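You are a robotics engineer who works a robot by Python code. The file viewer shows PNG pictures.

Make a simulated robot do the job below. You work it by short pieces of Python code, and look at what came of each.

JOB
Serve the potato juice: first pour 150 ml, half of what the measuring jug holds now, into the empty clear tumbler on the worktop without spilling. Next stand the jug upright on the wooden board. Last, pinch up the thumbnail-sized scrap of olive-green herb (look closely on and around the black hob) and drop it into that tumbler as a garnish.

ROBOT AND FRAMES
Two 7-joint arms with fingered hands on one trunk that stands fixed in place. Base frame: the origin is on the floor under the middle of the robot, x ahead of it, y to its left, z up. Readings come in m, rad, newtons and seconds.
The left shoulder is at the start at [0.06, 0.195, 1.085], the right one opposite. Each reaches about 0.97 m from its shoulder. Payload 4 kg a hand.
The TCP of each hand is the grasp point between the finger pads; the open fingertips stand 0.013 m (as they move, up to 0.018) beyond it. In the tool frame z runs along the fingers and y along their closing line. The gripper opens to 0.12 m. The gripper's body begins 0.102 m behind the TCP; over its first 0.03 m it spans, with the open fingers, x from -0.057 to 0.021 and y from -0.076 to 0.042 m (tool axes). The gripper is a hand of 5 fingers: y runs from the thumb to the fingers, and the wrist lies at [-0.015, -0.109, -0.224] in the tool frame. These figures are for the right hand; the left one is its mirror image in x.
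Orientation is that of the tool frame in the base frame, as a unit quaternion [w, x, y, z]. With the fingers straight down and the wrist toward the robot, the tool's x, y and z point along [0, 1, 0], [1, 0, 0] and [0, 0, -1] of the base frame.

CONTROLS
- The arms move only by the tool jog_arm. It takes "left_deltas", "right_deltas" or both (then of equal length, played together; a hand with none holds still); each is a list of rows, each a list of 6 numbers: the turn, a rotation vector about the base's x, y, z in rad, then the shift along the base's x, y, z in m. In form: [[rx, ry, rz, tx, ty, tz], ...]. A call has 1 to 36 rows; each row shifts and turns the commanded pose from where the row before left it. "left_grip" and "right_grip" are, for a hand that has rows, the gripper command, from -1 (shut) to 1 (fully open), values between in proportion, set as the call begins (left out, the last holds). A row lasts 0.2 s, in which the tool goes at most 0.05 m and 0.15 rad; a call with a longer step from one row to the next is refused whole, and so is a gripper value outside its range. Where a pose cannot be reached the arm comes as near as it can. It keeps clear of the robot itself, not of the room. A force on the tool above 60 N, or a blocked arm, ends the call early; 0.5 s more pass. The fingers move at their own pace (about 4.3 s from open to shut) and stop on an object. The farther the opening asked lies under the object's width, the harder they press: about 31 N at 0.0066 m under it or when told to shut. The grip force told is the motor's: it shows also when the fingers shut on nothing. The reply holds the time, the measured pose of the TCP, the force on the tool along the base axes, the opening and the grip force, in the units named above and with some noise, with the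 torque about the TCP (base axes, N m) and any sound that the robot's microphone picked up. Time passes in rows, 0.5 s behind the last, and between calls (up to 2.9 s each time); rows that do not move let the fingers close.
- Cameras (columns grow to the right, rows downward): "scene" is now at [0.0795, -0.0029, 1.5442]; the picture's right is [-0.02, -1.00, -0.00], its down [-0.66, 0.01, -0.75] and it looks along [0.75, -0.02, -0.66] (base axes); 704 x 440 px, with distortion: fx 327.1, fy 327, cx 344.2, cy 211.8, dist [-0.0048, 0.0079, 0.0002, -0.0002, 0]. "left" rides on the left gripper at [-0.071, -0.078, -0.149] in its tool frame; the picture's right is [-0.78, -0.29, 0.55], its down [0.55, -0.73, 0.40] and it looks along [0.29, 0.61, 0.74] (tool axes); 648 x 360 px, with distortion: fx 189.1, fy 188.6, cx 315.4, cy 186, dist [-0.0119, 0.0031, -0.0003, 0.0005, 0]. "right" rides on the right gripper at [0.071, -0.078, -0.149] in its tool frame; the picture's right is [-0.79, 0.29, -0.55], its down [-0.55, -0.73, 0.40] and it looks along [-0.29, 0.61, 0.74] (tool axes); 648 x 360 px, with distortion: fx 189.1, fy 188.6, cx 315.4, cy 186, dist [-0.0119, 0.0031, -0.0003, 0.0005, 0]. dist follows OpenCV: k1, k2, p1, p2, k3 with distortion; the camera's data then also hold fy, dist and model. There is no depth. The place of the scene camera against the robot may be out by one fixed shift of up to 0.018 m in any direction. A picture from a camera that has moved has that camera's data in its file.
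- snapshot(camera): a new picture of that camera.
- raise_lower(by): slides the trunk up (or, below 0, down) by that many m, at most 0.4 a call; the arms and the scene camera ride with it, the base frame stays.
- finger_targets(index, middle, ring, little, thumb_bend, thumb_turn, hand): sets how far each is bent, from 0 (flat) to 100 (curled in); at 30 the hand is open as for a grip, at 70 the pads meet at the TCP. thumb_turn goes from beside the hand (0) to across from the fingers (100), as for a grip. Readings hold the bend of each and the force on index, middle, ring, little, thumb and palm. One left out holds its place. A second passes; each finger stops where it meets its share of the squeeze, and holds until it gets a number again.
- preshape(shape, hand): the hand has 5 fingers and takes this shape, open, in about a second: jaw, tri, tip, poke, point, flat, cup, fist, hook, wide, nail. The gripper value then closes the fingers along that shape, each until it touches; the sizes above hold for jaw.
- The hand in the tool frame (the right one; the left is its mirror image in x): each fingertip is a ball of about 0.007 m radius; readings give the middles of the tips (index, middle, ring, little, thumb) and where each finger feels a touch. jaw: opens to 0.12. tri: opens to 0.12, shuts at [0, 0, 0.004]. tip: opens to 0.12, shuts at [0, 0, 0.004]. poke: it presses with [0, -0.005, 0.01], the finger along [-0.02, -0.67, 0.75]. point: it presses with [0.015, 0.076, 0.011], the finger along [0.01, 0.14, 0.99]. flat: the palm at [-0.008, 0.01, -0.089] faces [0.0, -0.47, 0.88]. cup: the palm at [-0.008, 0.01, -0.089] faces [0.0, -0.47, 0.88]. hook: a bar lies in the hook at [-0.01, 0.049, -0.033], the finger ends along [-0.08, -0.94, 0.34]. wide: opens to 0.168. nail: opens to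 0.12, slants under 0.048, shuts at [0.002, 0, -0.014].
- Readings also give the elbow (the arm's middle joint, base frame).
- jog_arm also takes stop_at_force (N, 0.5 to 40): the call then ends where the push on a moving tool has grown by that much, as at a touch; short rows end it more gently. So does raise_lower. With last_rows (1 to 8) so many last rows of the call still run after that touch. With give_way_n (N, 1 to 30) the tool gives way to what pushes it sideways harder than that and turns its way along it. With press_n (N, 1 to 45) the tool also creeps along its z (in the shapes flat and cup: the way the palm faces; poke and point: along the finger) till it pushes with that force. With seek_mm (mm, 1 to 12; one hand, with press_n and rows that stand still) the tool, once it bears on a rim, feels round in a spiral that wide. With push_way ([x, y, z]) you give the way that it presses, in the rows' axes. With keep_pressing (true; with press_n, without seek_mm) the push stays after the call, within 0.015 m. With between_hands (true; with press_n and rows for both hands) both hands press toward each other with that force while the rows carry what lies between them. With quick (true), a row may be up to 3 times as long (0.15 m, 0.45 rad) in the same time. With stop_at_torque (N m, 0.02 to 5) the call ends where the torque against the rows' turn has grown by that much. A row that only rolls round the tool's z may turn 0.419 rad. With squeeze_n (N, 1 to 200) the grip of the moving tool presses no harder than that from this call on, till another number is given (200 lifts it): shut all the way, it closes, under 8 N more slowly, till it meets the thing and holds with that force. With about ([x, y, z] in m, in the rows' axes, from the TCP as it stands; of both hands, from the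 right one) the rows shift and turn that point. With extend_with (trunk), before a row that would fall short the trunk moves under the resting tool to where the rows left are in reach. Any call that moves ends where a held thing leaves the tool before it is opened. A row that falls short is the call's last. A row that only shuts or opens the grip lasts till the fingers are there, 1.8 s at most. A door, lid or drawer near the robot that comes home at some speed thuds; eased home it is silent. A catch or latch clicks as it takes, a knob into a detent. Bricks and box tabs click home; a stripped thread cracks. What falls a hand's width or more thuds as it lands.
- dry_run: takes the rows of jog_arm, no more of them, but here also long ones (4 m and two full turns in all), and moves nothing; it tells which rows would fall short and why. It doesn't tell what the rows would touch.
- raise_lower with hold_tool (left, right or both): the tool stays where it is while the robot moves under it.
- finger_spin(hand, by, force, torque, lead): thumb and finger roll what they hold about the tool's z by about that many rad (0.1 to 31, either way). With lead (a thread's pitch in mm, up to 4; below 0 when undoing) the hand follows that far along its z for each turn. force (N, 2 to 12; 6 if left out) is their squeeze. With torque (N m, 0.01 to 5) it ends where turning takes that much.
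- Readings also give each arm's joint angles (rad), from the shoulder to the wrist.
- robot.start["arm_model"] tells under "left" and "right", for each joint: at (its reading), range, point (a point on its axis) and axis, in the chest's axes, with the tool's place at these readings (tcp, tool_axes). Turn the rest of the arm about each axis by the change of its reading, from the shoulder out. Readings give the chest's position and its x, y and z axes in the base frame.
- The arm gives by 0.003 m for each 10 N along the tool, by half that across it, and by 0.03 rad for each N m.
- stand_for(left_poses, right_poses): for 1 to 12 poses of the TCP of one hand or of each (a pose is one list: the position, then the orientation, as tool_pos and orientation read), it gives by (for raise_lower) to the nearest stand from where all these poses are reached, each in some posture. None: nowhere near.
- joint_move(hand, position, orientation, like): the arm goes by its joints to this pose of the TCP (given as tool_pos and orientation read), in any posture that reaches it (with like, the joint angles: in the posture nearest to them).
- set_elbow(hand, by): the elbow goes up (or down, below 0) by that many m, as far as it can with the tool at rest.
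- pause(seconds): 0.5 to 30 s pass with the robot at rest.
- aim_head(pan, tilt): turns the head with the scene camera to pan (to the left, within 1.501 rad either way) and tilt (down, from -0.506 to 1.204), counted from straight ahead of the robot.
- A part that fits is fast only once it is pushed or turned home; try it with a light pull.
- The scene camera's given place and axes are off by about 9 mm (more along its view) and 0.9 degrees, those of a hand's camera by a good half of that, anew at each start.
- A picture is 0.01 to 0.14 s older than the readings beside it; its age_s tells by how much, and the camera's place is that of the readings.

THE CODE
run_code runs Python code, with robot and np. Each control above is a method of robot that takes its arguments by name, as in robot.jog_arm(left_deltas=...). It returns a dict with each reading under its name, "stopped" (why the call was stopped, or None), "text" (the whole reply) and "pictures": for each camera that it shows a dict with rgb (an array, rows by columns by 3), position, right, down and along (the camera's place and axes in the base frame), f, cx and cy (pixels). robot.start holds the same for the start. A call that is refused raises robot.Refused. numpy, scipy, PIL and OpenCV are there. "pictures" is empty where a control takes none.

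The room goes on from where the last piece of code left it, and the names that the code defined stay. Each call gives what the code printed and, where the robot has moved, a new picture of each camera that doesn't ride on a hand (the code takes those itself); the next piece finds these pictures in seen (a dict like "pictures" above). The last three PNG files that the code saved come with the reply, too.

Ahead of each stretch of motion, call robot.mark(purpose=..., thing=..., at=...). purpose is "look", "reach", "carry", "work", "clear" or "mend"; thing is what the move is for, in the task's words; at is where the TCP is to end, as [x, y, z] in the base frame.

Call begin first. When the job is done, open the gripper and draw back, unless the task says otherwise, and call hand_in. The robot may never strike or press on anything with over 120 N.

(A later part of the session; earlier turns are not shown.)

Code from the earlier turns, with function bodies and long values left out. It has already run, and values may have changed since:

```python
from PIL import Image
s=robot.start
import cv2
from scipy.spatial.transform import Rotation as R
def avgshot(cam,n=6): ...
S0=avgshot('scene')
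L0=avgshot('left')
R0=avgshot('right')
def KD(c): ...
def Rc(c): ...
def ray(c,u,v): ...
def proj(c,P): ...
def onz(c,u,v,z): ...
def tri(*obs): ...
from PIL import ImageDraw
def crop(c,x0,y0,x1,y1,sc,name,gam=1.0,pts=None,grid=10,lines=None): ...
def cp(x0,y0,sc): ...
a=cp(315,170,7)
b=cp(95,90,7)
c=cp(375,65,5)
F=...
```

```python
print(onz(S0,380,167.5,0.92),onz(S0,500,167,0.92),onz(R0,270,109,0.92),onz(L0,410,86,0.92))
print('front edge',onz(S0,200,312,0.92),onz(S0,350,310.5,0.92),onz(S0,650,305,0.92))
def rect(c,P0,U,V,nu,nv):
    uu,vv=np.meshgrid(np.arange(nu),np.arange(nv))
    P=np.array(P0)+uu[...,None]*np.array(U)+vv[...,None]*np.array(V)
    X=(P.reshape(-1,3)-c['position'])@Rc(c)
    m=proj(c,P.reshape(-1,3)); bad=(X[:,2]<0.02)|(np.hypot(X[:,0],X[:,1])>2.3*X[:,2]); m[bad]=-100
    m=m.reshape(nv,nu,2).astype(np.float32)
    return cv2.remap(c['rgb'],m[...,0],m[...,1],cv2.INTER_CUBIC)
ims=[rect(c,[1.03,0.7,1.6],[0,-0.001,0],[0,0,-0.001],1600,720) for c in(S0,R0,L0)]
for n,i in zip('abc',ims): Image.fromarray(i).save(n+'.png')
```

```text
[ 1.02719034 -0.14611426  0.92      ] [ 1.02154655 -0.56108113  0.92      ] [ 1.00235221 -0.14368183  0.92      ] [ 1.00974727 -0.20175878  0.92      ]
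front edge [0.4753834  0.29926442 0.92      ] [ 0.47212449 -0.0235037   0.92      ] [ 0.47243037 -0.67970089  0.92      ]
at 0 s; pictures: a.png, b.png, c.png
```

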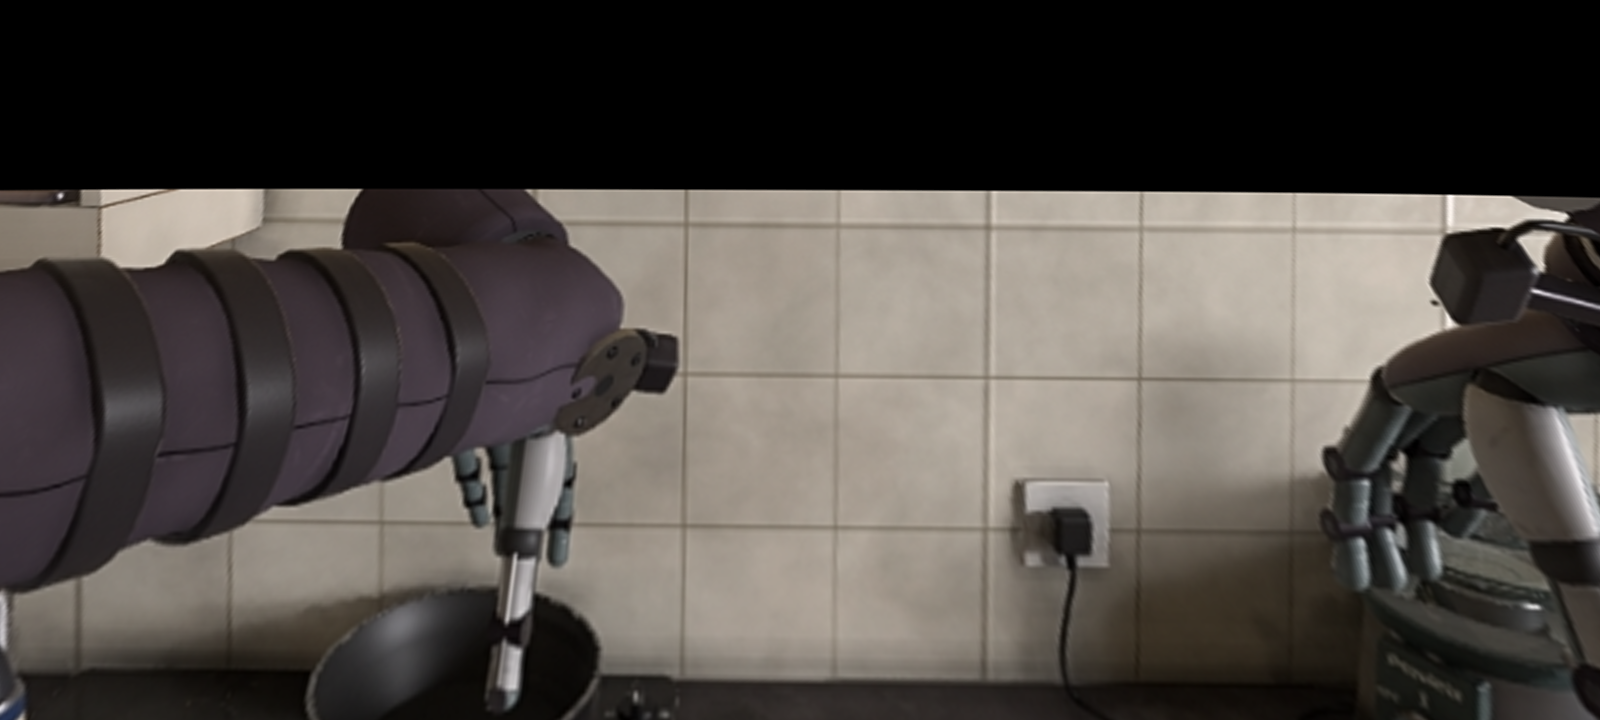

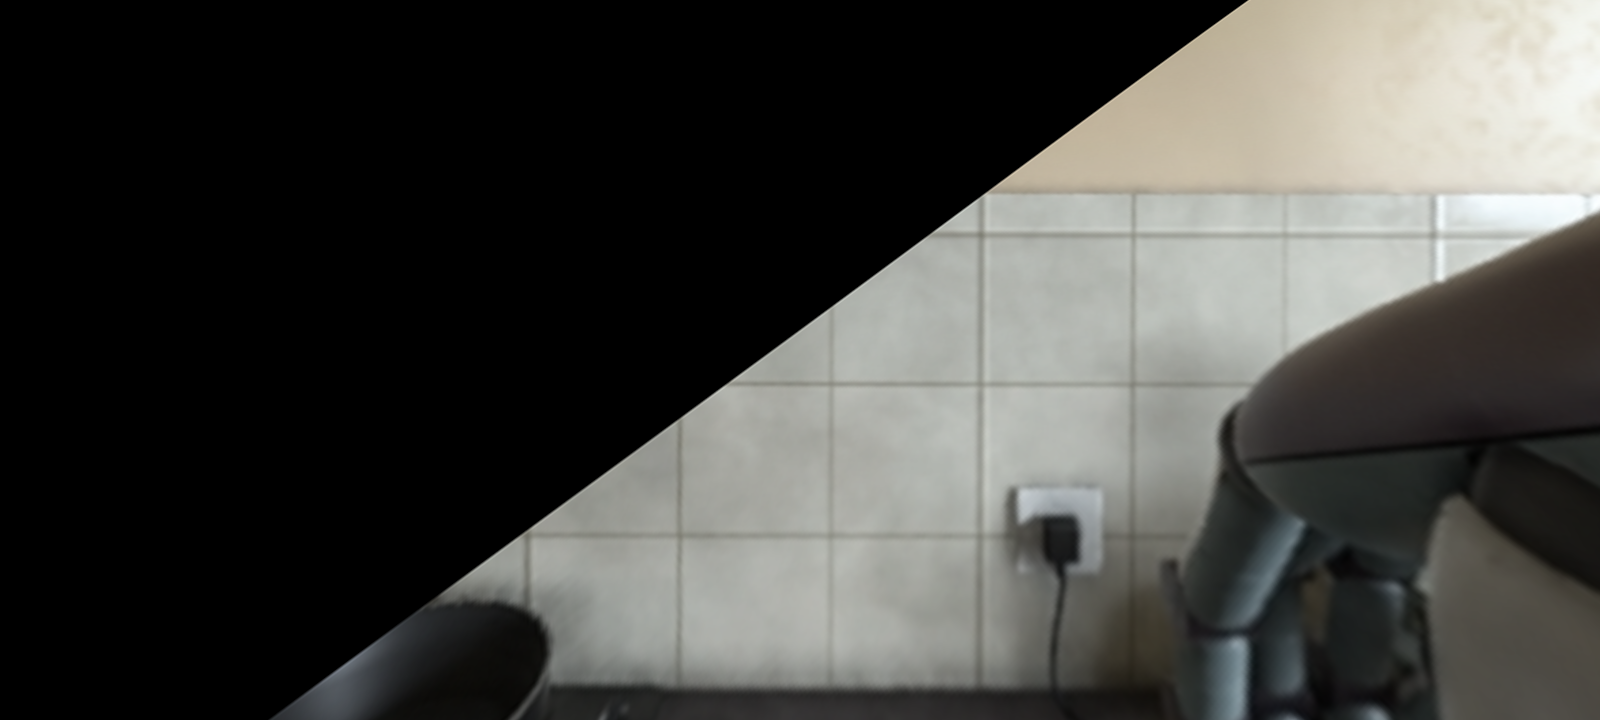

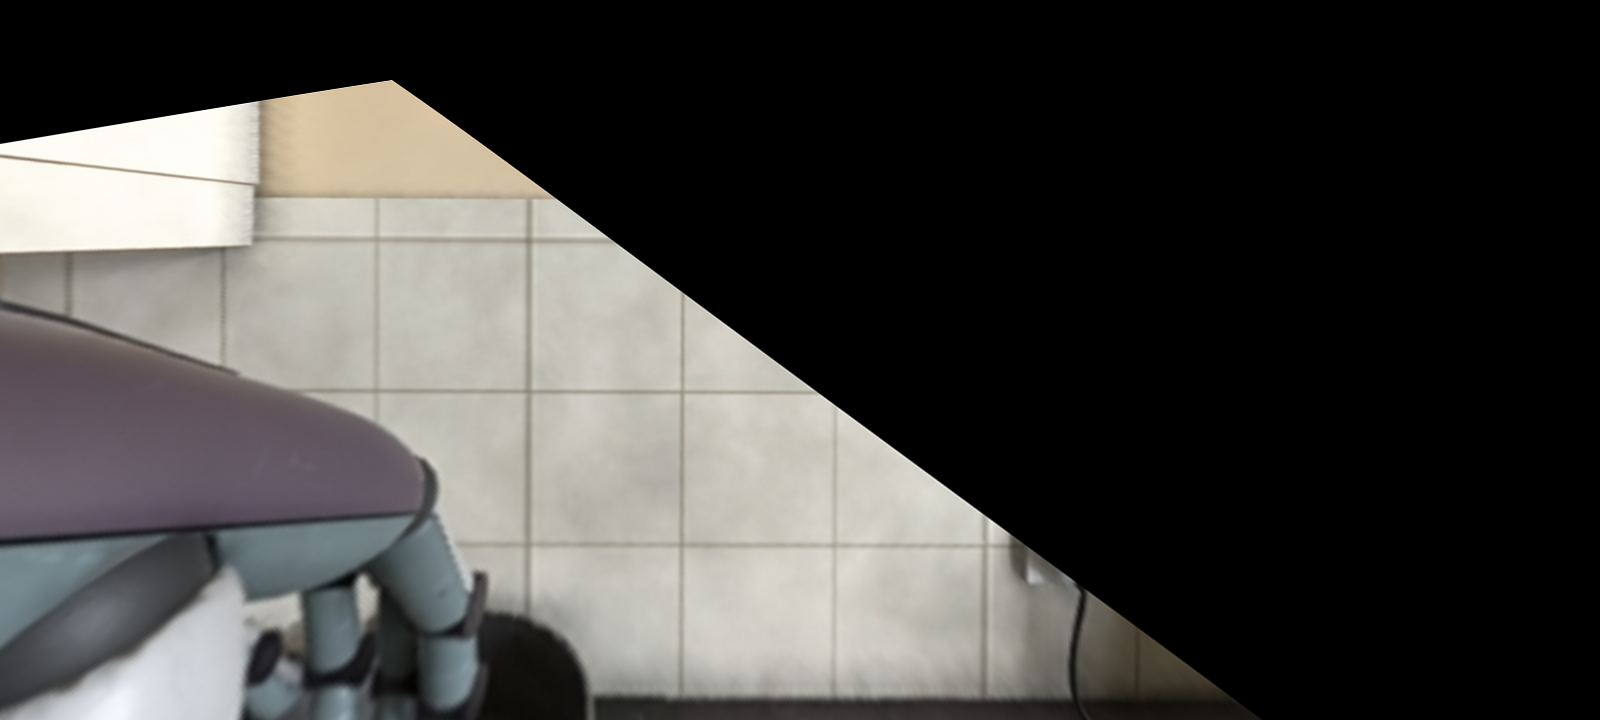

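```python
from scipy.optimize import least_squares
from scipy.ndimage import gaussian_filter1d
def cross(im,X,Y,w=9,l=22):
    g=im.astype(float).mean(2)
    def m(pr):
        pr=gaussian_filter1d(pr,1.2); k=int(np.argmin(pr[1:-1]))+1
        return k+0.5*(pr[k-1]-pr[k+1])/(pr[k-1]-2*pr[k]+pr[k+1])-w
    return X+m(g[Y-l:Y+l,X-w:X+w+1].mean(0)), Y+m(g[Y-w:Y+w+1,X-l:X+l].mean(1))
G={'S':[(0,0,687,223),(1,0,838,226),(2,0,989,228),(3,0,1142,230),(4,0,1294,231),(1,1,837,376),(2,1,987,377),(3,1,1140,379),(4,1,1293,380),(-2,2,381,522),(0,2,684,525),(1,2,836,527),(2,2,985,528),(3,2,1139,529)],
'R':[(2,0,982,235),(3,0,1134,236),(4,0,1285,236),(1,1,831,383),(2,1,981,384),(3,1,1133,384),(0,2,680,536),(1,2,830,536),(2,2,980,536),(3,2,1132,536)],
'L':[(-2,0,377,240),(-1,0,529,241),(-2,1,376,391),(-1,1,529,392),(0,1,682,393),(-1,2,528,544),(0,2,682,545),(1,2,834,545)]}
cams={'S':S0,'R':R0,'L':L0}
gobs=[]
for (k,l),im in zip(G.items(),ims):
    for i,j,X,Y in l:
        X2,Y2=cross(im,X,Y); gobs.append((k,cams[k],i,j,proj(cams[k],[1.03,0.7-X2*.001,1.6-Y2*.001])[0]))
def fix(c,e):
    q=dict(c); M=Rc(c); q['position']=np.array(c['position'])+M@e[:3]; M2=M@R.from_rotvec(e[3:]).as_matrix()
    q['right'],q['down'],q['along']=M2.T; return q
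pobs={k:[('S',S0,p),('R',R0,q),('L',L0,r)] for k,(p,q,r) in F.items()}
pobs['c1']=[('S',S0,a(222,958)),('R',R0,b(103,707))]
pobs['c2']=[('S',S0,a(277,785)),('L',L0,c(552,1012))]
d_=cp(200,250,7); e_=cp(120,190,6)
pobs['herb']=[('S',S0,e_(317,420)),('L',L0,d_(614,463))]
pobs['c3']=[('S',S0,e_(599,663)),('L',L0,d_(1068,722))]
sig={k:(0.7 if k[0]=='b' else 0.3) for k in pobs}
zrel={'c1':(0.001,0.001),'c2':(0.0005,0.001),'w1':(0.003,0.002),'w2':(0.003,0.002),'red':(0.003,0.002),'herb':(0.008,0.004)}
del pobs['c3']
wallb=[('S',S0,proj(S0,[1.03,0.7-0.76,1.6-0.681])[0]),('S',S0,proj(S0,[1.03,0.7-1.2,1.6-0.684])[0]),('R',R0,proj(R0,[1.03,0.7-0.9,1.6-0.688])[0]),('L',L0,proj(L0,[1.03,0.7-0.76,1.6-0.699])[0])]
def BA(verbose=True):
    names=list(pobs)
    P0=[tri(*[(c_,*uv) for _,c_,uv in pobs[n]])[0] for n in names]
    x0=np.r_[np.zeros(18),1.02,0.015,1.37,0.15,0,0.92,0.15,np.ravel(P0)]
    def res(x):
        E={'S':x[:6],'R':x[6:12],'L':x[12:18]}; xw,y0,z0,pt,yaw,zt,pt2=x[18:25]; P=x[25:].reshape(-1,3)
        r=list(E['S']/np.array([.008,.008,.011,.009,.009,.009]))+list(E['R']/np.array([.0025,.0025,.004,.005,.005,.005]))+list(E['L']/np.array([.0025,.0025,.004,.005,.005,.005]))
        for k,c_,i,j,uv in gobs:
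            r+=list((proj(fix(c_,E[k]),[xw+np.sin(yaw)*i*pt,y0-np.cos(yaw)*i*pt,z0-j*pt2])[0]-uv)/0.35)
        for k,c_,uv in wallb:
            p=onz(fix(c_,E[k]),*uv,zt); r.append((p[0]-xw-np.tan(yaw)*(y0-p[1]))/0.003)
        for n,p in zip(names,P):
            for k,c_,uv in pobs[n]: r+=list((proj(fix(c_,E[k]),p)[0]-uv)/sig.get(n,0.4))
            if n in zrel: r.append((p[2]-zt-zrel[n][0])/zrel[n][1])
        bz=[p[2] for n,p in zip(names,P) if n[0]=='b']; r+=list((np.array(bz)-np.mean(bz))/0.001)
        return np.array(r)
    o=least_squares(res,x0,x_scale=0.01); x=o.x; sd=np.sqrt(np.diag(np.linalg.inv(o.jac.T@o.jac)))
    if verbose:
        print('cost',2*o.cost,len(o.fun)-len(x)); print(x[:18].reshape(3,6).round(4)); print(x[18:25].round(4),sd[18:25].round(4))
        for n,p,s_ in zip(names,x[25:].reshape(-1,3),sd[25:].reshape(-1,3)): print(n,p.round(4),s_.round(4))
    return {'S':x[:6],'R':x[6:12],'L':x[12:18]},x
E,xb=BA()
```

```text
cost 56.27538639600547 95
[[ 0.0011  0.0097  0.0136  0.0012  0.0008 -0.0098]
 [-0.0006  0.0012  0.0011 -0.0017 -0.002  -0.0024]
 [-0.0019 -0.0013 -0.0026  0.0024  0.0026  0.0009]]
[ 1.0163e+00  1.7100e-02  1.3633e+00  1.4840e-01 -1.3000e-03  9.1730e-01
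  1.4750e-01] [0.008  0.003  0.0027 0.0019 0.0037 0.0069 0.0019]
w1 [0.6699 0.0085 0.9205] [0.0041 0.0025 0.0069]
w2 [0.6381 0.0152 0.9199] [0.0037 0.0025 0.0069]
red [0.6551 0.0048 0.9192] [0.0039 0.0025 0.0069]
bFL [ 0.9199 -0.0622  0.9314] [0.0074 0.0027 0.0071]
bFR [ 0.9206 -0.2915  0.9312] [0.0075 0.0037 0.0071]
bNR [ 0.7537 -0.2903  0.931 ] [0.0053 0.0034 0.0071]
bNL [ 0.7503 -0.0629  0.9312] [0.0052 0.0024 0.0071]
c1 [ 0.4787 -0.0188  0.9182] [0.0026 0.0023 0.0069]
c2 [ 0.5427 -0.0386  0.9179] [0.0029 0.0021 0.0069]
herb [0.6049 0.3938 0.9264] [0.0038 0.0067 0.007 ]
at 0 s; pictures: none, as the robot has not moved
```

```python
def Rq(q): return R.from_quat([q[1],q[2],q[3],q[0]])
def pose(r,h): return np.array(r[h+'_tool_pos'],float),Rq(r[h+'_orientation'])
def tips(r,h):
    p,Q=pose(r,h); return p+Q.apply(np.array(r[h+'_fingertips']))
Sf,Rf,Lf=fix(S0,E['S']),fix(R0,E['R']),fix(L0,E['L'])
tl,tr=tips(s,'left'),tips(s,'right')
print(proj(Sf,tr),proj(Sf,tl),proj(Rf,tr),proj(Lf,tl))
crop(S0,510,0,704,210,5,'a.png',0.7,proj(Sf,tr))
crop(S0,240,85,320,185,10,'b.png',0.7,proj(Sf,tl))
crop(L0,220,130,380,340,5,'c.png',0.7,proj(Lf,tl))
```

```text
[[536.27910594 139.80160838]
 [547.36331611 140.29003373]
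 [560.80190664 136.67914436]
 [575.30383027 125.12053747]
 [594.62024448 193.26744353]] [[292.89006241 136.95109793]
 [284.63016855 137.49213683]
 [276.04608156 134.77887533]
 [267.13238418 125.86106358]
 [281.4129023  173.91084731]] [[322.56107467 175.3428614 ]
 [333.21833897 183.79127759]
 [347.96270212 189.82104078]
 [367.44313926 189.71639179]
 [281.81900097 307.11463831]] [[308.41281064 179.59809371]
 [298.3734051  187.78204915]
 [285.10974963 192.86771856]
 [264.90615966 192.85586828]
 [349.82798873 309.50118687]]
at 0 s; pictures: a.png, b.png, c.png
```

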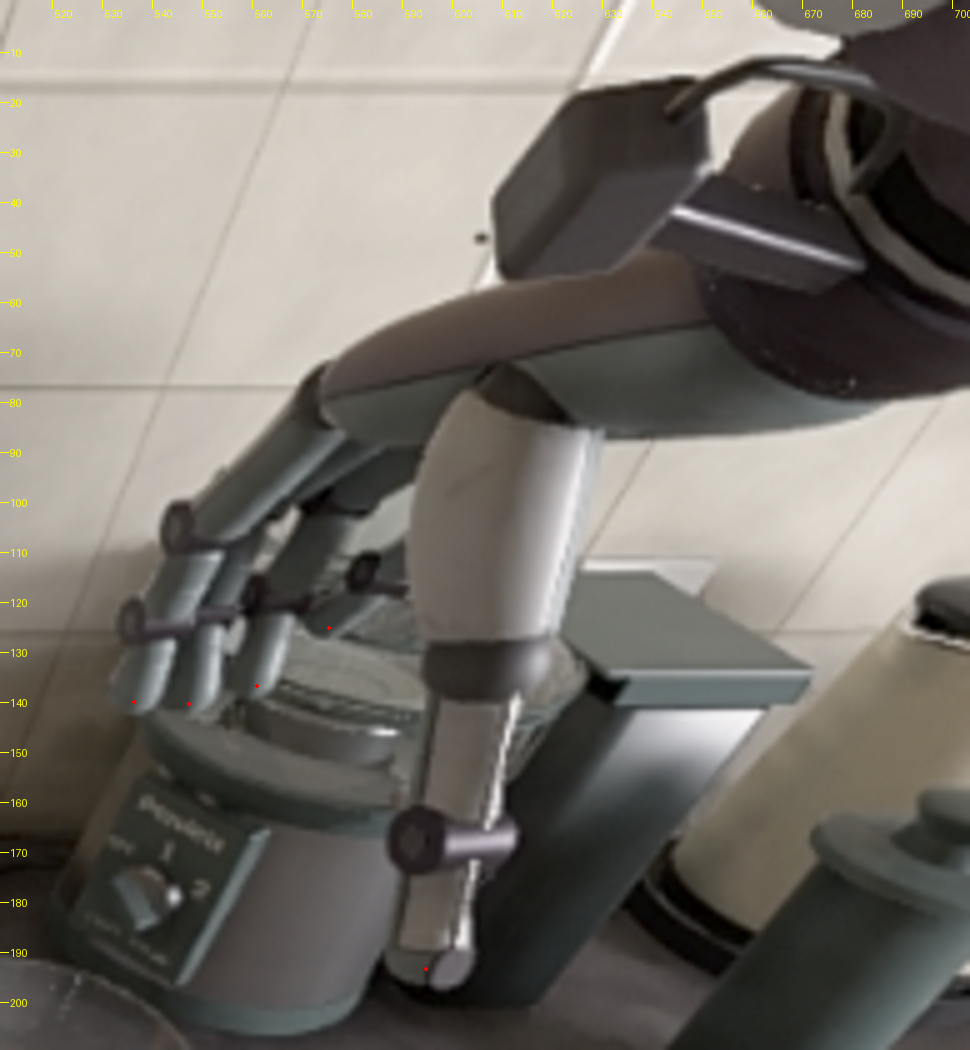

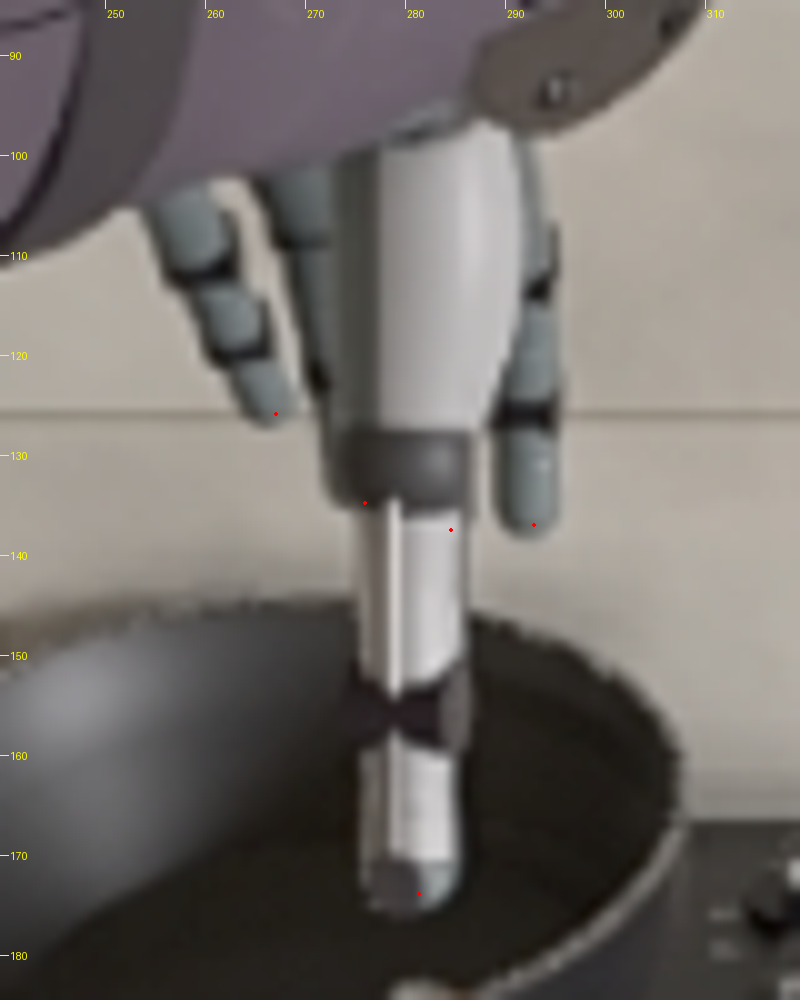

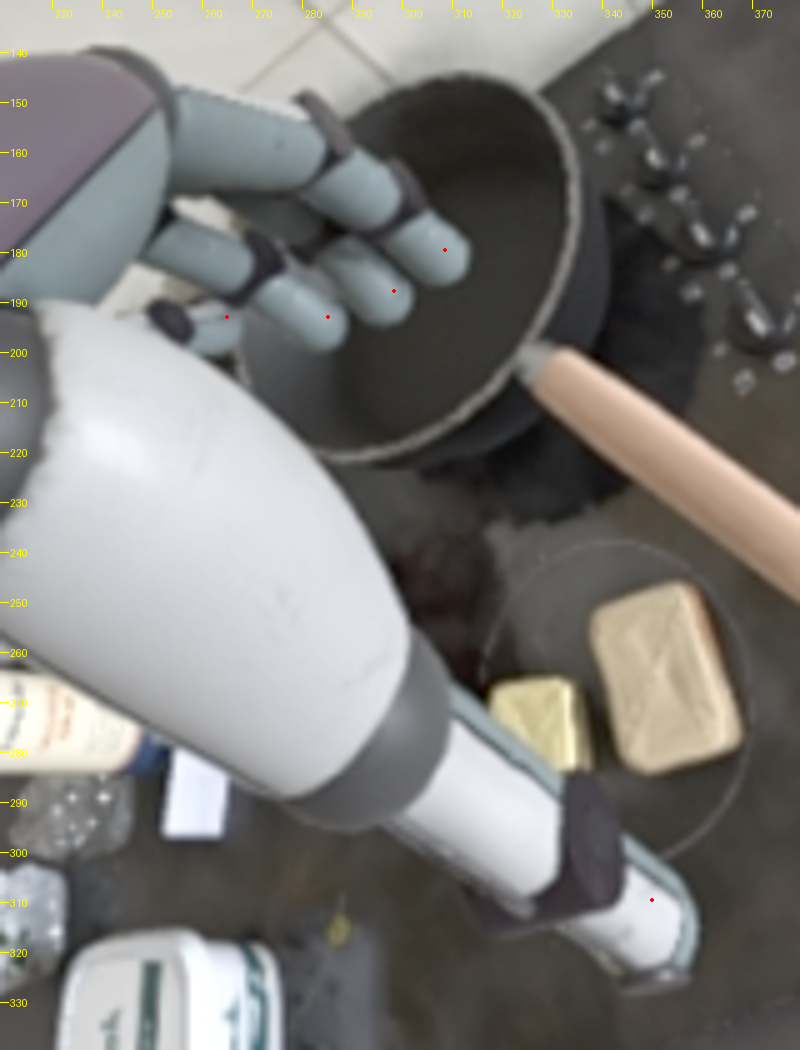

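```python
f1=cp(510,0,5); f2=cp(240,85,10); f3=cp(220,130,5); f4=cp(262,170,11)
kobs=[('S',S0,tr[0],f1(136,690),.8),('S',S0,tr[1],f1(196,690),.8),('S',S0,tr[2],f1(258,676),.8),('S',S0,tl[0],f2(525,509),.7),('S',S0,tl[3],f2(268,400),.7),
('L',L0,tl[0],f3(439,256),1.2),('L',L0,tl[1],f3(384,297),1.2),('L',L0,tl[2],f3(319,325),1.2),('R',R0,tr[0],f4(695,55),1.5),('R',R0,tr[1],f4(820,145),1.5)]
def BA(verbose=True):
    names=list(pobs)
    P0=[tri(*[(c_,*uv) for _,c_,uv in pobs[n]])[0] for n in names]
    x0=np.r_[np.zeros(18),1.02,0.015,1.37,0.15,0,0.92,0.15,np.ravel(P0)]
    def res(x):
        E={'S':x[:6],'R':x[6:12],'L':x[12:18]}; xw,y0,z0,pt,yaw,zt,pt2=x[18:25]; P=x[25:].reshape(-1,3)
        r=list(E['S']/np.array([.008,.008,.011,.009,.009,.009]))+list(E['R']/np.array([.0025,.0025,.004,.005,.005,.005]))+list(E['L']/np.array([.0025,.0025,.004,.005,.005,.005]))
        for k,c_,i,j,uv in gobs:
            r+=list((proj(fix(c_,E[k]),[xw+np.sin(yaw)*i*pt,y0-np.cos(yaw)*i*pt,z0-j*pt2])[0]-uv)/0.3)
        for k,c_,uv in wallb:
            p=onz(fix(c_,E[k]),*uv,zt); r.append((p[0]-xw-np.tan(yaw)*(y0-p[1]))/0.003)
        for k,c_,p,uv,sg in kobs: r+=list((proj(fix(c_,E[k]),p)[0]-uv)/sg)
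        for n,p in zip(names,P):
            for k,c_,uv in pobs[n]: r+=list((proj(fix(c_,E[k]),p)[0]-uv)/sig.get(n,0.4))
            if n in zrel: r.append((p[2]-zt-zrel[n][0])/zrel[n][1])
        bz=[p[2] for n,p in zip(names,P) if n[0]=='b']; r+=list((np.array(bz)-np.mean(bz))/0.001)
        return np.array(r)
    o=least_squares(res,x0,x_scale=0.01); x=o.x; sd=np.sqrt(np.diag(np.linalg.inv(o.jac.T@o.jac)))
    if verbose:
        print('cost',2*o.cost,len(o.fun)-len(x)); print(x[:18].reshape(3,6).round(4)); print(x[18:25].round(4),sd[18:25].round(4))
        for n,p,s_ in zip(names,x[25:].reshape(-1,3),sd[25:].reshape(-1,3)): print(n,p.round(4),s_.round(4))
    return {'S':x[:6],'R':x[6:12],'L':x[12:18]},x
np.set_printoptions(suppress=True,precision=4,linewidth=160)
E,xb=BA(); ZT=xb[23]
Sf,Rf,Lf=fix(S0,E['S']),fix(R0,E['R']),fix(L0,E['L'])
def fitcirc(obs,x0,fixz=None):
    def res(x):
        z=x[2] if fixz is None else fixz
        return [np.hypot(*(onz(c_,*uv,z)[:2]-x[:2]))-x[3] for c_,l in obs for uv in l]
    o=least_squares(res,x0); return o.x,np.std(o.fun)
ja=cp(465,180,10); jb=cp(262,170,11)
trim=[('S',S0,[a(*p) for p in[(485,490),(520,535),(570,557),(630,565),(690,548),(727,485),(700,430),(640,399),(590,392),(525,405),(492,445)]]),
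('R',R0,[b(*p) for p in[(648,560),(675,612),(730,644),(795,655),(860,638),(912,560),(890,495),(830,452),(765,440),(690,463),(655,505)]]),
('L',L0,[c(*p) for p in[(632,640),(660,702),(740,752),(860,776),(980,757),(1055,670),(1020,590),(930,533),(820,515),(720,535),(655,583)]])]
jrim=[('S',S0,[ja(*p) for p in[(310,315),(380,378),(480,422),(600,449),(720,454),(800,425),(839,350),(810,265),(720,195),(620,148)]]),
('R',R0,[jb(*p) for p in[(372,380),(395,470),(450,560),(520,615),(660,648),(740,605),(788,490),(770,365),(720,275)]])]
jliq=[('S',S0,[ja(*p) for p in[(180,545),(225,470),(320,446),(430,463),(530,517),(600,590),(622,660),(590,720),(470,748),(360,725),(260,672),(200,605)]]),
('R',R0,[jb(*p) for p in[(217,500),(245,400),(360,338),(460,378),(530,465),(550,545),(520,640),(420,702),(310,680),(240,595)]])]
fx=lambda O:[(fix(c_,E[k]),l) for k,c_,l in O]
print('tumbler rim',fitcirc(fx(trim),[.58,-.13,1.0,.04]))
print('jug rim',fitcirc(fx(jrim),[.62,-.4,1.05,.06]))
print('liq',fitcirc(fx(jliq),[.62,-.4,.96,.05]))
print('spout',tri((Sf,*ja(265,131)),(Rf,*jb(515,127))))
print('handle corner',tri((Sf,*ja(942,555)),(Rf,*jb(662,797))))
print('handle end',tri((Sf,*ja(755,862)),(Rf,*jb(450,868))))
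print('handle root',tri((Sf,*ja(790,450)),(Rf,*jb(640,660))))
```

```text
cost 75.88299879032624 115
[[ 0.001   0.0124  0.0171  0.0025  0.0021 -0.0082]
 [-0.0025  0.0022  0.0042 -0.0028 -0.0003 -0.0004]
 [-0.0006 -0.0022  0.0006  0.0024  0.0044  0.0027]]
[ 1.0182  0.0154  1.36    0.1484 -0.0042  0.9138  0.1475] [0.004  0.0012 0.0013 0.0008 0.003  0.0033 0.0008]
w1 [0.6715 0.0075 0.9169] [0.0024 0.0008 0.0034]
w2 [0.6398 0.0143 0.9163] [0.0022 0.0008 0.0034]
red [0.6567 0.0039 0.9156] [0.0023 0.0008 0.0034]
bFL [ 0.9214 -0.0637  0.928 ] [0.0045 0.0015 0.0038]
bFR [ 0.9216 -0.293   0.9279] [0.0045 0.0021 0.0038]
bNR [ 0.7546 -0.2916  0.9276] [0.0033 0.0019 0.0038]
bNL [ 0.7517 -0.0641  0.9278] [0.0032 0.0011 0.0038]
c1 [ 0.4802 -0.0193  0.9146] [0.0016 0.001  0.0033]
c2 [ 0.5441 -0.0394  0.9144] [0.0019 0.0008 0.0033]
herb [0.6072 0.393  0.9231] [0.0025 0.0029 0.0036]
tumbler rim (array([ 0.5957, -0.1435,  1.0042,  0.0386]), np.float64(0.0009079942889883474))
jug rim (array([ 0.6362, -0.4083,  1.0567,  0.0591]), np.float64(0.0008733058402367247))
liq (array([ 0.636 , -0.4072,  0.957 ,  0.0508]), np.float64(0.0006163248207459984))
spout (array([ 0.6917, -0.3641,  1.0558]), [0.0008, 0.0008])
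handle corner (array([ 0.5666, -0.4679,  1.0383]), [0.0011, 0.0011])
handle end (array([ 0.5656, -0.4683,  0.9391]), [0.0006, 0.0006])
handle root (array([ 0.591 , -0.4465,  1.0452]), [0.0007, 0.0007])
at 0 s; pictures: none, as the robot has not moved
```

```python
def toolray(c_,uv,h,r=s):
    p,Q=pose(r,h); o,d=ray(c_,*uv); o=Q.inv().apply(o-p); d=Q.inv().apply(d)
    if h=='left': o=o*[-1,1,1]; d=d*[-1,1,1]
    return o,d
def trir(rs):
    A=np.zeros((3,3)); b_=np.zeros(3)
    for o,d in rs: M=np.eye(3)-np.outer(d,d); A+=M; b_+=M@o
    P=np.linalg.solve(A,b_); return P,[round(np.linalg.norm(np.cross(P-o,d)),4) for o,d in rs]
for n,p,q,w in [('iPIP',(200,535),(322,160),(530,290)),('iDIP',(155,626),(392,215),(527,415)),('iMCP',(335,410),(150,135),None),('tIP',(450,842),(580,865),(415,705)),('tMCP',(488,672),(385,750),(405,465)),('tbase',(535,415),(10,420),(430,130)),('ttip',(430,955),(650,935),(410,875))]:
    rs=[toolray(Sf,f1(*p),'right'),toolray(Lf,f3(*q),'left')]
    if w: rs.append(toolray(Sf,f2(*w),'left'))
    print(n,*trir(rs))
print('pan handle end',tri((Sf,*e_(1110,188)),(Lf,*c(66,912))))
print('pan handle root',tri((Sf,283,187),(Lf,328,202),(Rf,137,45)))
AM=s['arm_model']
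def FK(h,q,chest=None):
    m=AM[h]; T=np.eye(4); pts=[]; axs=[]
    cpos=np.array((chest or s)['chest position']); cax=np.array((chest or s)['chest axes']).T
    for i in range(7):
        p=np.array(m['point'][i]); ax=np.array(m['axis'][i]); ax=ax/np.linalg.norm(ax)
        pts.append(T[:3,:3]@p+T[:3,3]); axs.append(T[:3,:3]@ax)
        Ri=R.from_rotvec(ax*(q[i]-m['at'][i])).as_matrix(); Ti=np.eye(4); Ti[:3,:3]=Ri; Ti[:3,3]=p-Ri@p; T=T@Ti
    tcp=T[:3,:3]@np.array(m['tcp'])+T[:3,3]; M=T[:3,:3]@np.array(m['tool_axes']).T
    return cpos+cax@tcp, R.from_matrix(cax@M), cpos+np.array(pts)@cax.T
def IK(h,p,Q,q0,chest=None):
    lo,hi=np.array(AM[h]['range']).T
    def res(q):
        t,M,_=FK(h,q,chest); return np.r_[(t-p)*100,(M*Q.inv()).as_rotvec()*30,(q-q0)*0.1,(q-(lo+hi)/2)/(hi-lo)*0.1]
    o=least_squares(res,np.clip(q0,lo+.03,hi-.03),bounds=(lo+.02,hi-.02)); return o.x,np.linalg.norm(o.fun[:6])
def Lori(phi,al):
    phi,al=np.radians([phi,al]); z=np.array([np.cos(phi)*np.cos(al),np.sin(phi)*np.cos(al),-np.sin(al)]); y=np.array([-np.sin(phi),np.cos(phi),0]); return R.from_matrix(np.array([np.cross(y,z),y,z]).T)
def qof(Q): x,y,z,w=Q.as_quat(); return [float(w),float(x),float(y),float(z)]
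JC=np.array([0.636,-0.4078,ZT]); PSI0=40.; TC=np.array([0.5957,-0.1435,1.004]); BC=np.array([0.837,-0.178,0.928])
LIP=np.array([0.071,0,0.142])
def jugpose(lip,psi,th):
    J=R.from_euler('z',psi,degrees=True)*R.from_euler('y',th,degrees=True); return np.array(lip)-J.apply(LIP),J
def hz(d): return np.array([np.cos(np.radians(d)),np.sin(np.radians(d)),0])
for al in(20,30):
  Qg=Lori(-80,al); pg=JC+[0,0,0.065]+0.012*hz(-80)
  J0=R.from_euler('z',PSI0,degrees=True); gp=J0.inv().apply(pg-JC); gQ=J0.inv()*Qg
  q=np.array(s['left_joint angles'])
  p0,Q0=pose(s,'left')
  def walk(p1,Q1,n=8):
    global q,p0,Q0
    for t in np.linspace(0,1,n+1)[1:]:
        q,e=IK('left',p0+(p1-p0)*t,R.from_rotvec((Q1*Q0.inv()).as_rotvec()*t)*Q0,q)
    p0,Q0=p1,Q1; P=FK('left',q)[2]; return f"q {q.round(2)} e {e:.2f} tcp {p1.round(3)} elbow {P[3].round(2)} wrist {P[5].round(3)}"
  print(al,'grasp',walk(pg,Qg))
  for psi in (40,65,90):
    for th in(0,60,78):
        o,J=jugpose(TC-0.018*hz(psi)+[0,0,0.02 if th else 0.1],psi,th); print(psi,th,walk(o+J.apply(gp),J*gQ))
  for psi in(90,65,40):
    J=R.from_euler('z',psi,degrees=True); print('place',psi,walk(BC+J.apply(gp),J*gQ))
```

```text
iPIP [ 0.0123  0.059  -0.0458] [np.float64(0.0015), np.float64(0.0013), np.float64(0.0002)]
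iDIP [ 0.0079  0.0676 -0.0155] [np.float64(0.0014), np.float64(0.0015), np.float64(0.0006)]
iMCP [ 0.0143  0.0277 -0.0907] [np.float64(0.001), np.float64(0.001)]
tIP [ 0.0056 -0.0603 -0.0258] [np.float64(0.0012), np.float64(0.0016), np.float64(0.0025)]
tMCP [ 0.0064 -0.0466 -0.0612] [np.float64(0.0019), np.float64(0.0016), np.float64(0.0027)]
tbase [ 0.011  -0.0241 -0.1085] [np.float64(0.0007), np.float64(0.0005), np.float64(0.0004)]
ttip [ 0.0013 -0.0688  0.0004] [np.float64(0.0014), np.float64(0.0009), np.float64(0.0008)]
pan handle end (array([0.615 , 0.0699, 1.0387]), [0.0004, 0.0004])
pan handle root (array([0.7569, 0.1366, 1.027 ]), [0.0009, 0.0008, 0.0007])
20 grasp q [-1.15  1.37 -0.53  1.28  0.21 -0.42  1.52] e 0.00 tcp [ 0.638 -0.42   0.979] elbow [ 0.22 -0.09  1.23] wrist [ 0.494 -0.226  1.041]
40 0 q [-0.92  0.68 -0.22  2.2   0.09 -0.79  1.19] e 0.00 tcp [ 0.53  -0.213  1.027] elbow [0.22 0.1  1.39] wrist [ 0.385 -0.019  1.089]
40 60 q [-0.23  0.7   0.48  2.23 -0.2  -0.66  1.96] e 0.00 tcp [ 0.508 -0.231  1.052] elbow [0.3  0.21 1.34] wrist [ 0.4   -0.007  1.072]
40 78 q [ 0.09  0.76  0.8   2.22 -0.24 -0.55  2.1 ] e 0.00 tcp [ 0.519 -0.222  1.083] elbow [0.32 0.27 1.31] wrist [0.413 0.004 1.083]
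65 0 q [-0.82  0.78  0.09  1.92  0.89 -0.94  0.59] e 0.00 tcp [ 0.565 -0.234  1.027] elbow [0.25 0.08 1.36] wrist [ 0.352 -0.12   1.089]
65 60 q [-0.44  0.84  0.49  2.    0.52 -0.92  1.57] e 0.00 tcp [ 0.553 -0.26   1.052] elbow [0.31 0.14 1.33] wrist [ 0.361 -0.103  1.072]
65 78 q [-0.28  0.83  0.65  2.04  0.4  -0.91  1.83] e 0.00 tcp [ 0.559 -0.247  1.083] elbow [0.32 0.18 1.32] wrist [ 0.368 -0.087  1.083]
90 0 q [-0.77  1.    0.24  1.54  1.23 -1.31  0.34] e 0.00 tcp [ 0.606 -0.239  1.027] elbow [0.28 0.04 1.31] wrist [ 0.365 -0.225  1.089]
90 60 q [-0.67  1.01  0.36  1.63  0.95 -1.15  1.44] e 0.00 tcp [ 0.606 -0.267  1.052] elbow [0.3  0.06 1.31] wrist [ 0.365 -0.206  1.072]
90 78 q [-0.63  0.96  0.4   1.7   0.84 -1.14  1.78] e 0.00 tcp [ 0.606 -0.253  1.083] elbow [0.3  0.07 1.32] wrist [ 0.365 -0.189  1.083]
place 90 q [-0.51  1.32  0.16  0.81  1.2  -0.87 -0.03] e 0.00 tcp [ 0.847 -0.184  0.993] elbow [0.36 0.05 1.19] wrist [ 0.607 -0.17   1.055]
place 65 q [-0.36  1.18  0.19  1.03  0.81 -0.43  0.15] e 0.00 tcp [ 0.844 -0.188  0.993] elbow [0.38 0.11 1.22] wrist [ 0.631 -0.074  1.055]
place 40 q [-0.11  1.25  0.53  0.9   0.29  0.05  0.19] e 0.00 tcp [ 0.839 -0.19   0.993] elbow [0.4  0.17 1.18] wrist [0.695 0.003 1.055]
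30 grasp q [-1.24  1.4  -0.69  1.28 -0.01 -0.24  1.78] e 0.00 tcp [ 0.638 -0.42   0.979] elbow [ 0.2  -0.1   1.22] wrist [ 0.496 -0.24   1.078]
40 0 q [-1.18  0.7  -0.47  2.15  0.11 -0.56  1.22] e 0.00 tcp [ 0.53  -0.213  1.027] elbow [0.17 0.07 1.4 ] wrist [ 0.388 -0.033  1.126]
40 60 q [-0.14  0.67  0.53  2.19 -0.36 -0.44  1.97] e 0.00 tcp [ 0.508 -0.231  1.052] elbow [0.3  0.23 1.34] wrist [0.429 0.002 1.096]
40 78 q [ 0.24  0.81  0.94  2.15 -0.36 -0.3   2.02] e 0.00 tcp [ 0.519 -0.222  1.083] elbow [0.33 0.31 1.29] wrist [0.447 0.016 1.097]
65 0 q [-1.27  0.83 -0.48  1.82  1.24 -0.53  0.44] e 0.00 tcp [ 0.565 -0.234  1.027] elbow [0.16 0.02 1.38] wrist [ 0.361 -0.131  1.126]
65 60 q [-0.54  0.74  0.32  1.99  0.49 -0.65  1.59] e 0.00 tcp [ 0.553 -0.26   1.052] elbow [0.28 0.14 1.36] wrist [ 0.383 -0.082  1.096]
65 78 q [-0.24  0.76  0.61  2.04  0.31 -0.69  1.81] e 0.00 tcp [ 0.559 -0.247  1.083] elbow [0.31 0.2  1.34] wrist [ 0.393 -0.061  1.097]
90 0 q [-0.81  0.95  0.16  1.47  1.46 -1.2   0.1 ] e 0.00 tcp [ 0.606 -0.239  1.027] elbow [0.27 0.04 1.33] wrist [ 0.377 -0.232  1.126]
90 60 q [-0.67  0.91  0.3   1.68  1.01 -0.93  1.32] e 0.00 tcp [ 0.606 -0.267  1.052] elbow [0.29 0.08 1.33] wrist [ 0.377 -0.178  1.096]
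90 78 q [-0.58  0.87  0.39  1.77  0.8  -0.96  1.7 ] e 0.00 tcp [ 0.606 -0.253  1.083] elbow [0.3  0.1  1.33] wrist [ 0.377 -0.155  1.097]
place 90 q [-0.49  1.32  0.21  0.69  1.43 -0.89 -0.4 ] e 0.00 tcp [ 0.847 -0.184  0.993] elbow [0.37 0.05 1.19] wrist [ 0.619 -0.177  1.092]
place 65 q [-0.3   1.18  0.29  0.9   1.35 -0.42 -0.57] e 0.00 tcp [ 0.844 -0.188  0.993] elbow [0.38 0.12 1.22] wrist [ 0.639 -0.085  1.092]
place 40 q [ 0.11  1.49  1.07  0.72  1.99 -0.35 -2.2 ] e 0.00 tcp [ 0.839 -0.19   0.993] elbow [0.41 0.2  1.09] wrist [ 0.697 -0.01   1.092]
at 0 s; pictures: none, as the robot has not moved
```

```python
t,M,P=FK('left',s['left_joint angles']); print(t,P)
ax=np.array(AM['left']['axis'])
off=np.array(s['left_tool_pos'])-t; P=P+off
pts=[P[5]+ax[5]*k for k in np.arange(-0.1,0.101,0.02)]+[P[5]+ax[4]*k for k in np.arange(0,0.3,0.05)]
print(proj(Sf,pts).round(0), ((np.array(pts)-Sf['position'])@Sf['along']).round(3))
crop(S0,0,0,360,200,4,'a.png',0.7,proj(Sf,pts),grid=20)
def rows_to(p0,Q0,p1,Q1,n):
    return [list(map(float,np.r_[(Q1*Q0.inv()).as_rotvec()/n,(p1-p0)/n]))]*n
p0,Q0=pose(s,'left')
Qg=Lori(-80,25); pg=JC+[0,0,0.07]+0.004*hz(-80)
pre=pg-0.09*hz(-80)+[0,0,0.05]
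r=robot.dry_run(left_deltas=rows_to(p0,Q0,pre,Qg,14)+rows_to(pre,Qg,pg,Qg,4)); print(r['text'])
print(np.degrees((Qg*Q0.inv()).magnitude()))
```

```text
[0.6103 0.0931 1.2188] [[0.0602 0.1376 0.9294]
 [0.0602 0.1946 1.0855]
 [0.0824 0.218  1.1862]
 [0.1653 0.2518 1.419 ]
 [0.2681 0.1957 1.4422]
 [0.5014 0.1084 1.4423]
 [0.5436 0.1084 1.3865]]
[[301.  81.]
 [288.  70.]
 [275.  59.]
 [263.  48.]
 [250.  38.]
 [238.  27.]
 [226.  17.]
 [214.   6.]
 [202.  -4.]
 [190. -14.]
 [179. -24.]
 [238.  27.]
 [200.  30.]
 [154.  33.]
 [ 94.  38.]
 [ 15.  43.]
 [-97.  49.]] [0.357 0.359 0.362 0.365 0.367 0.37  0.372 0.375 0.378 0.38  0.383 0.37  0.335 0.299 0.264 0.229 0.194]
every row is in reach
left fingertips at the last pose, as now bent (base frame): [[0.703, -0.406, 0.989], [0.701, -0.399, 0.973], [0.7, -0.387, 0.96], [0.697, -0.365, 0.954], [0.57, -0.424, 0.984]]
65.60835852511056
at 0 s; pictures: scene, a.png
```

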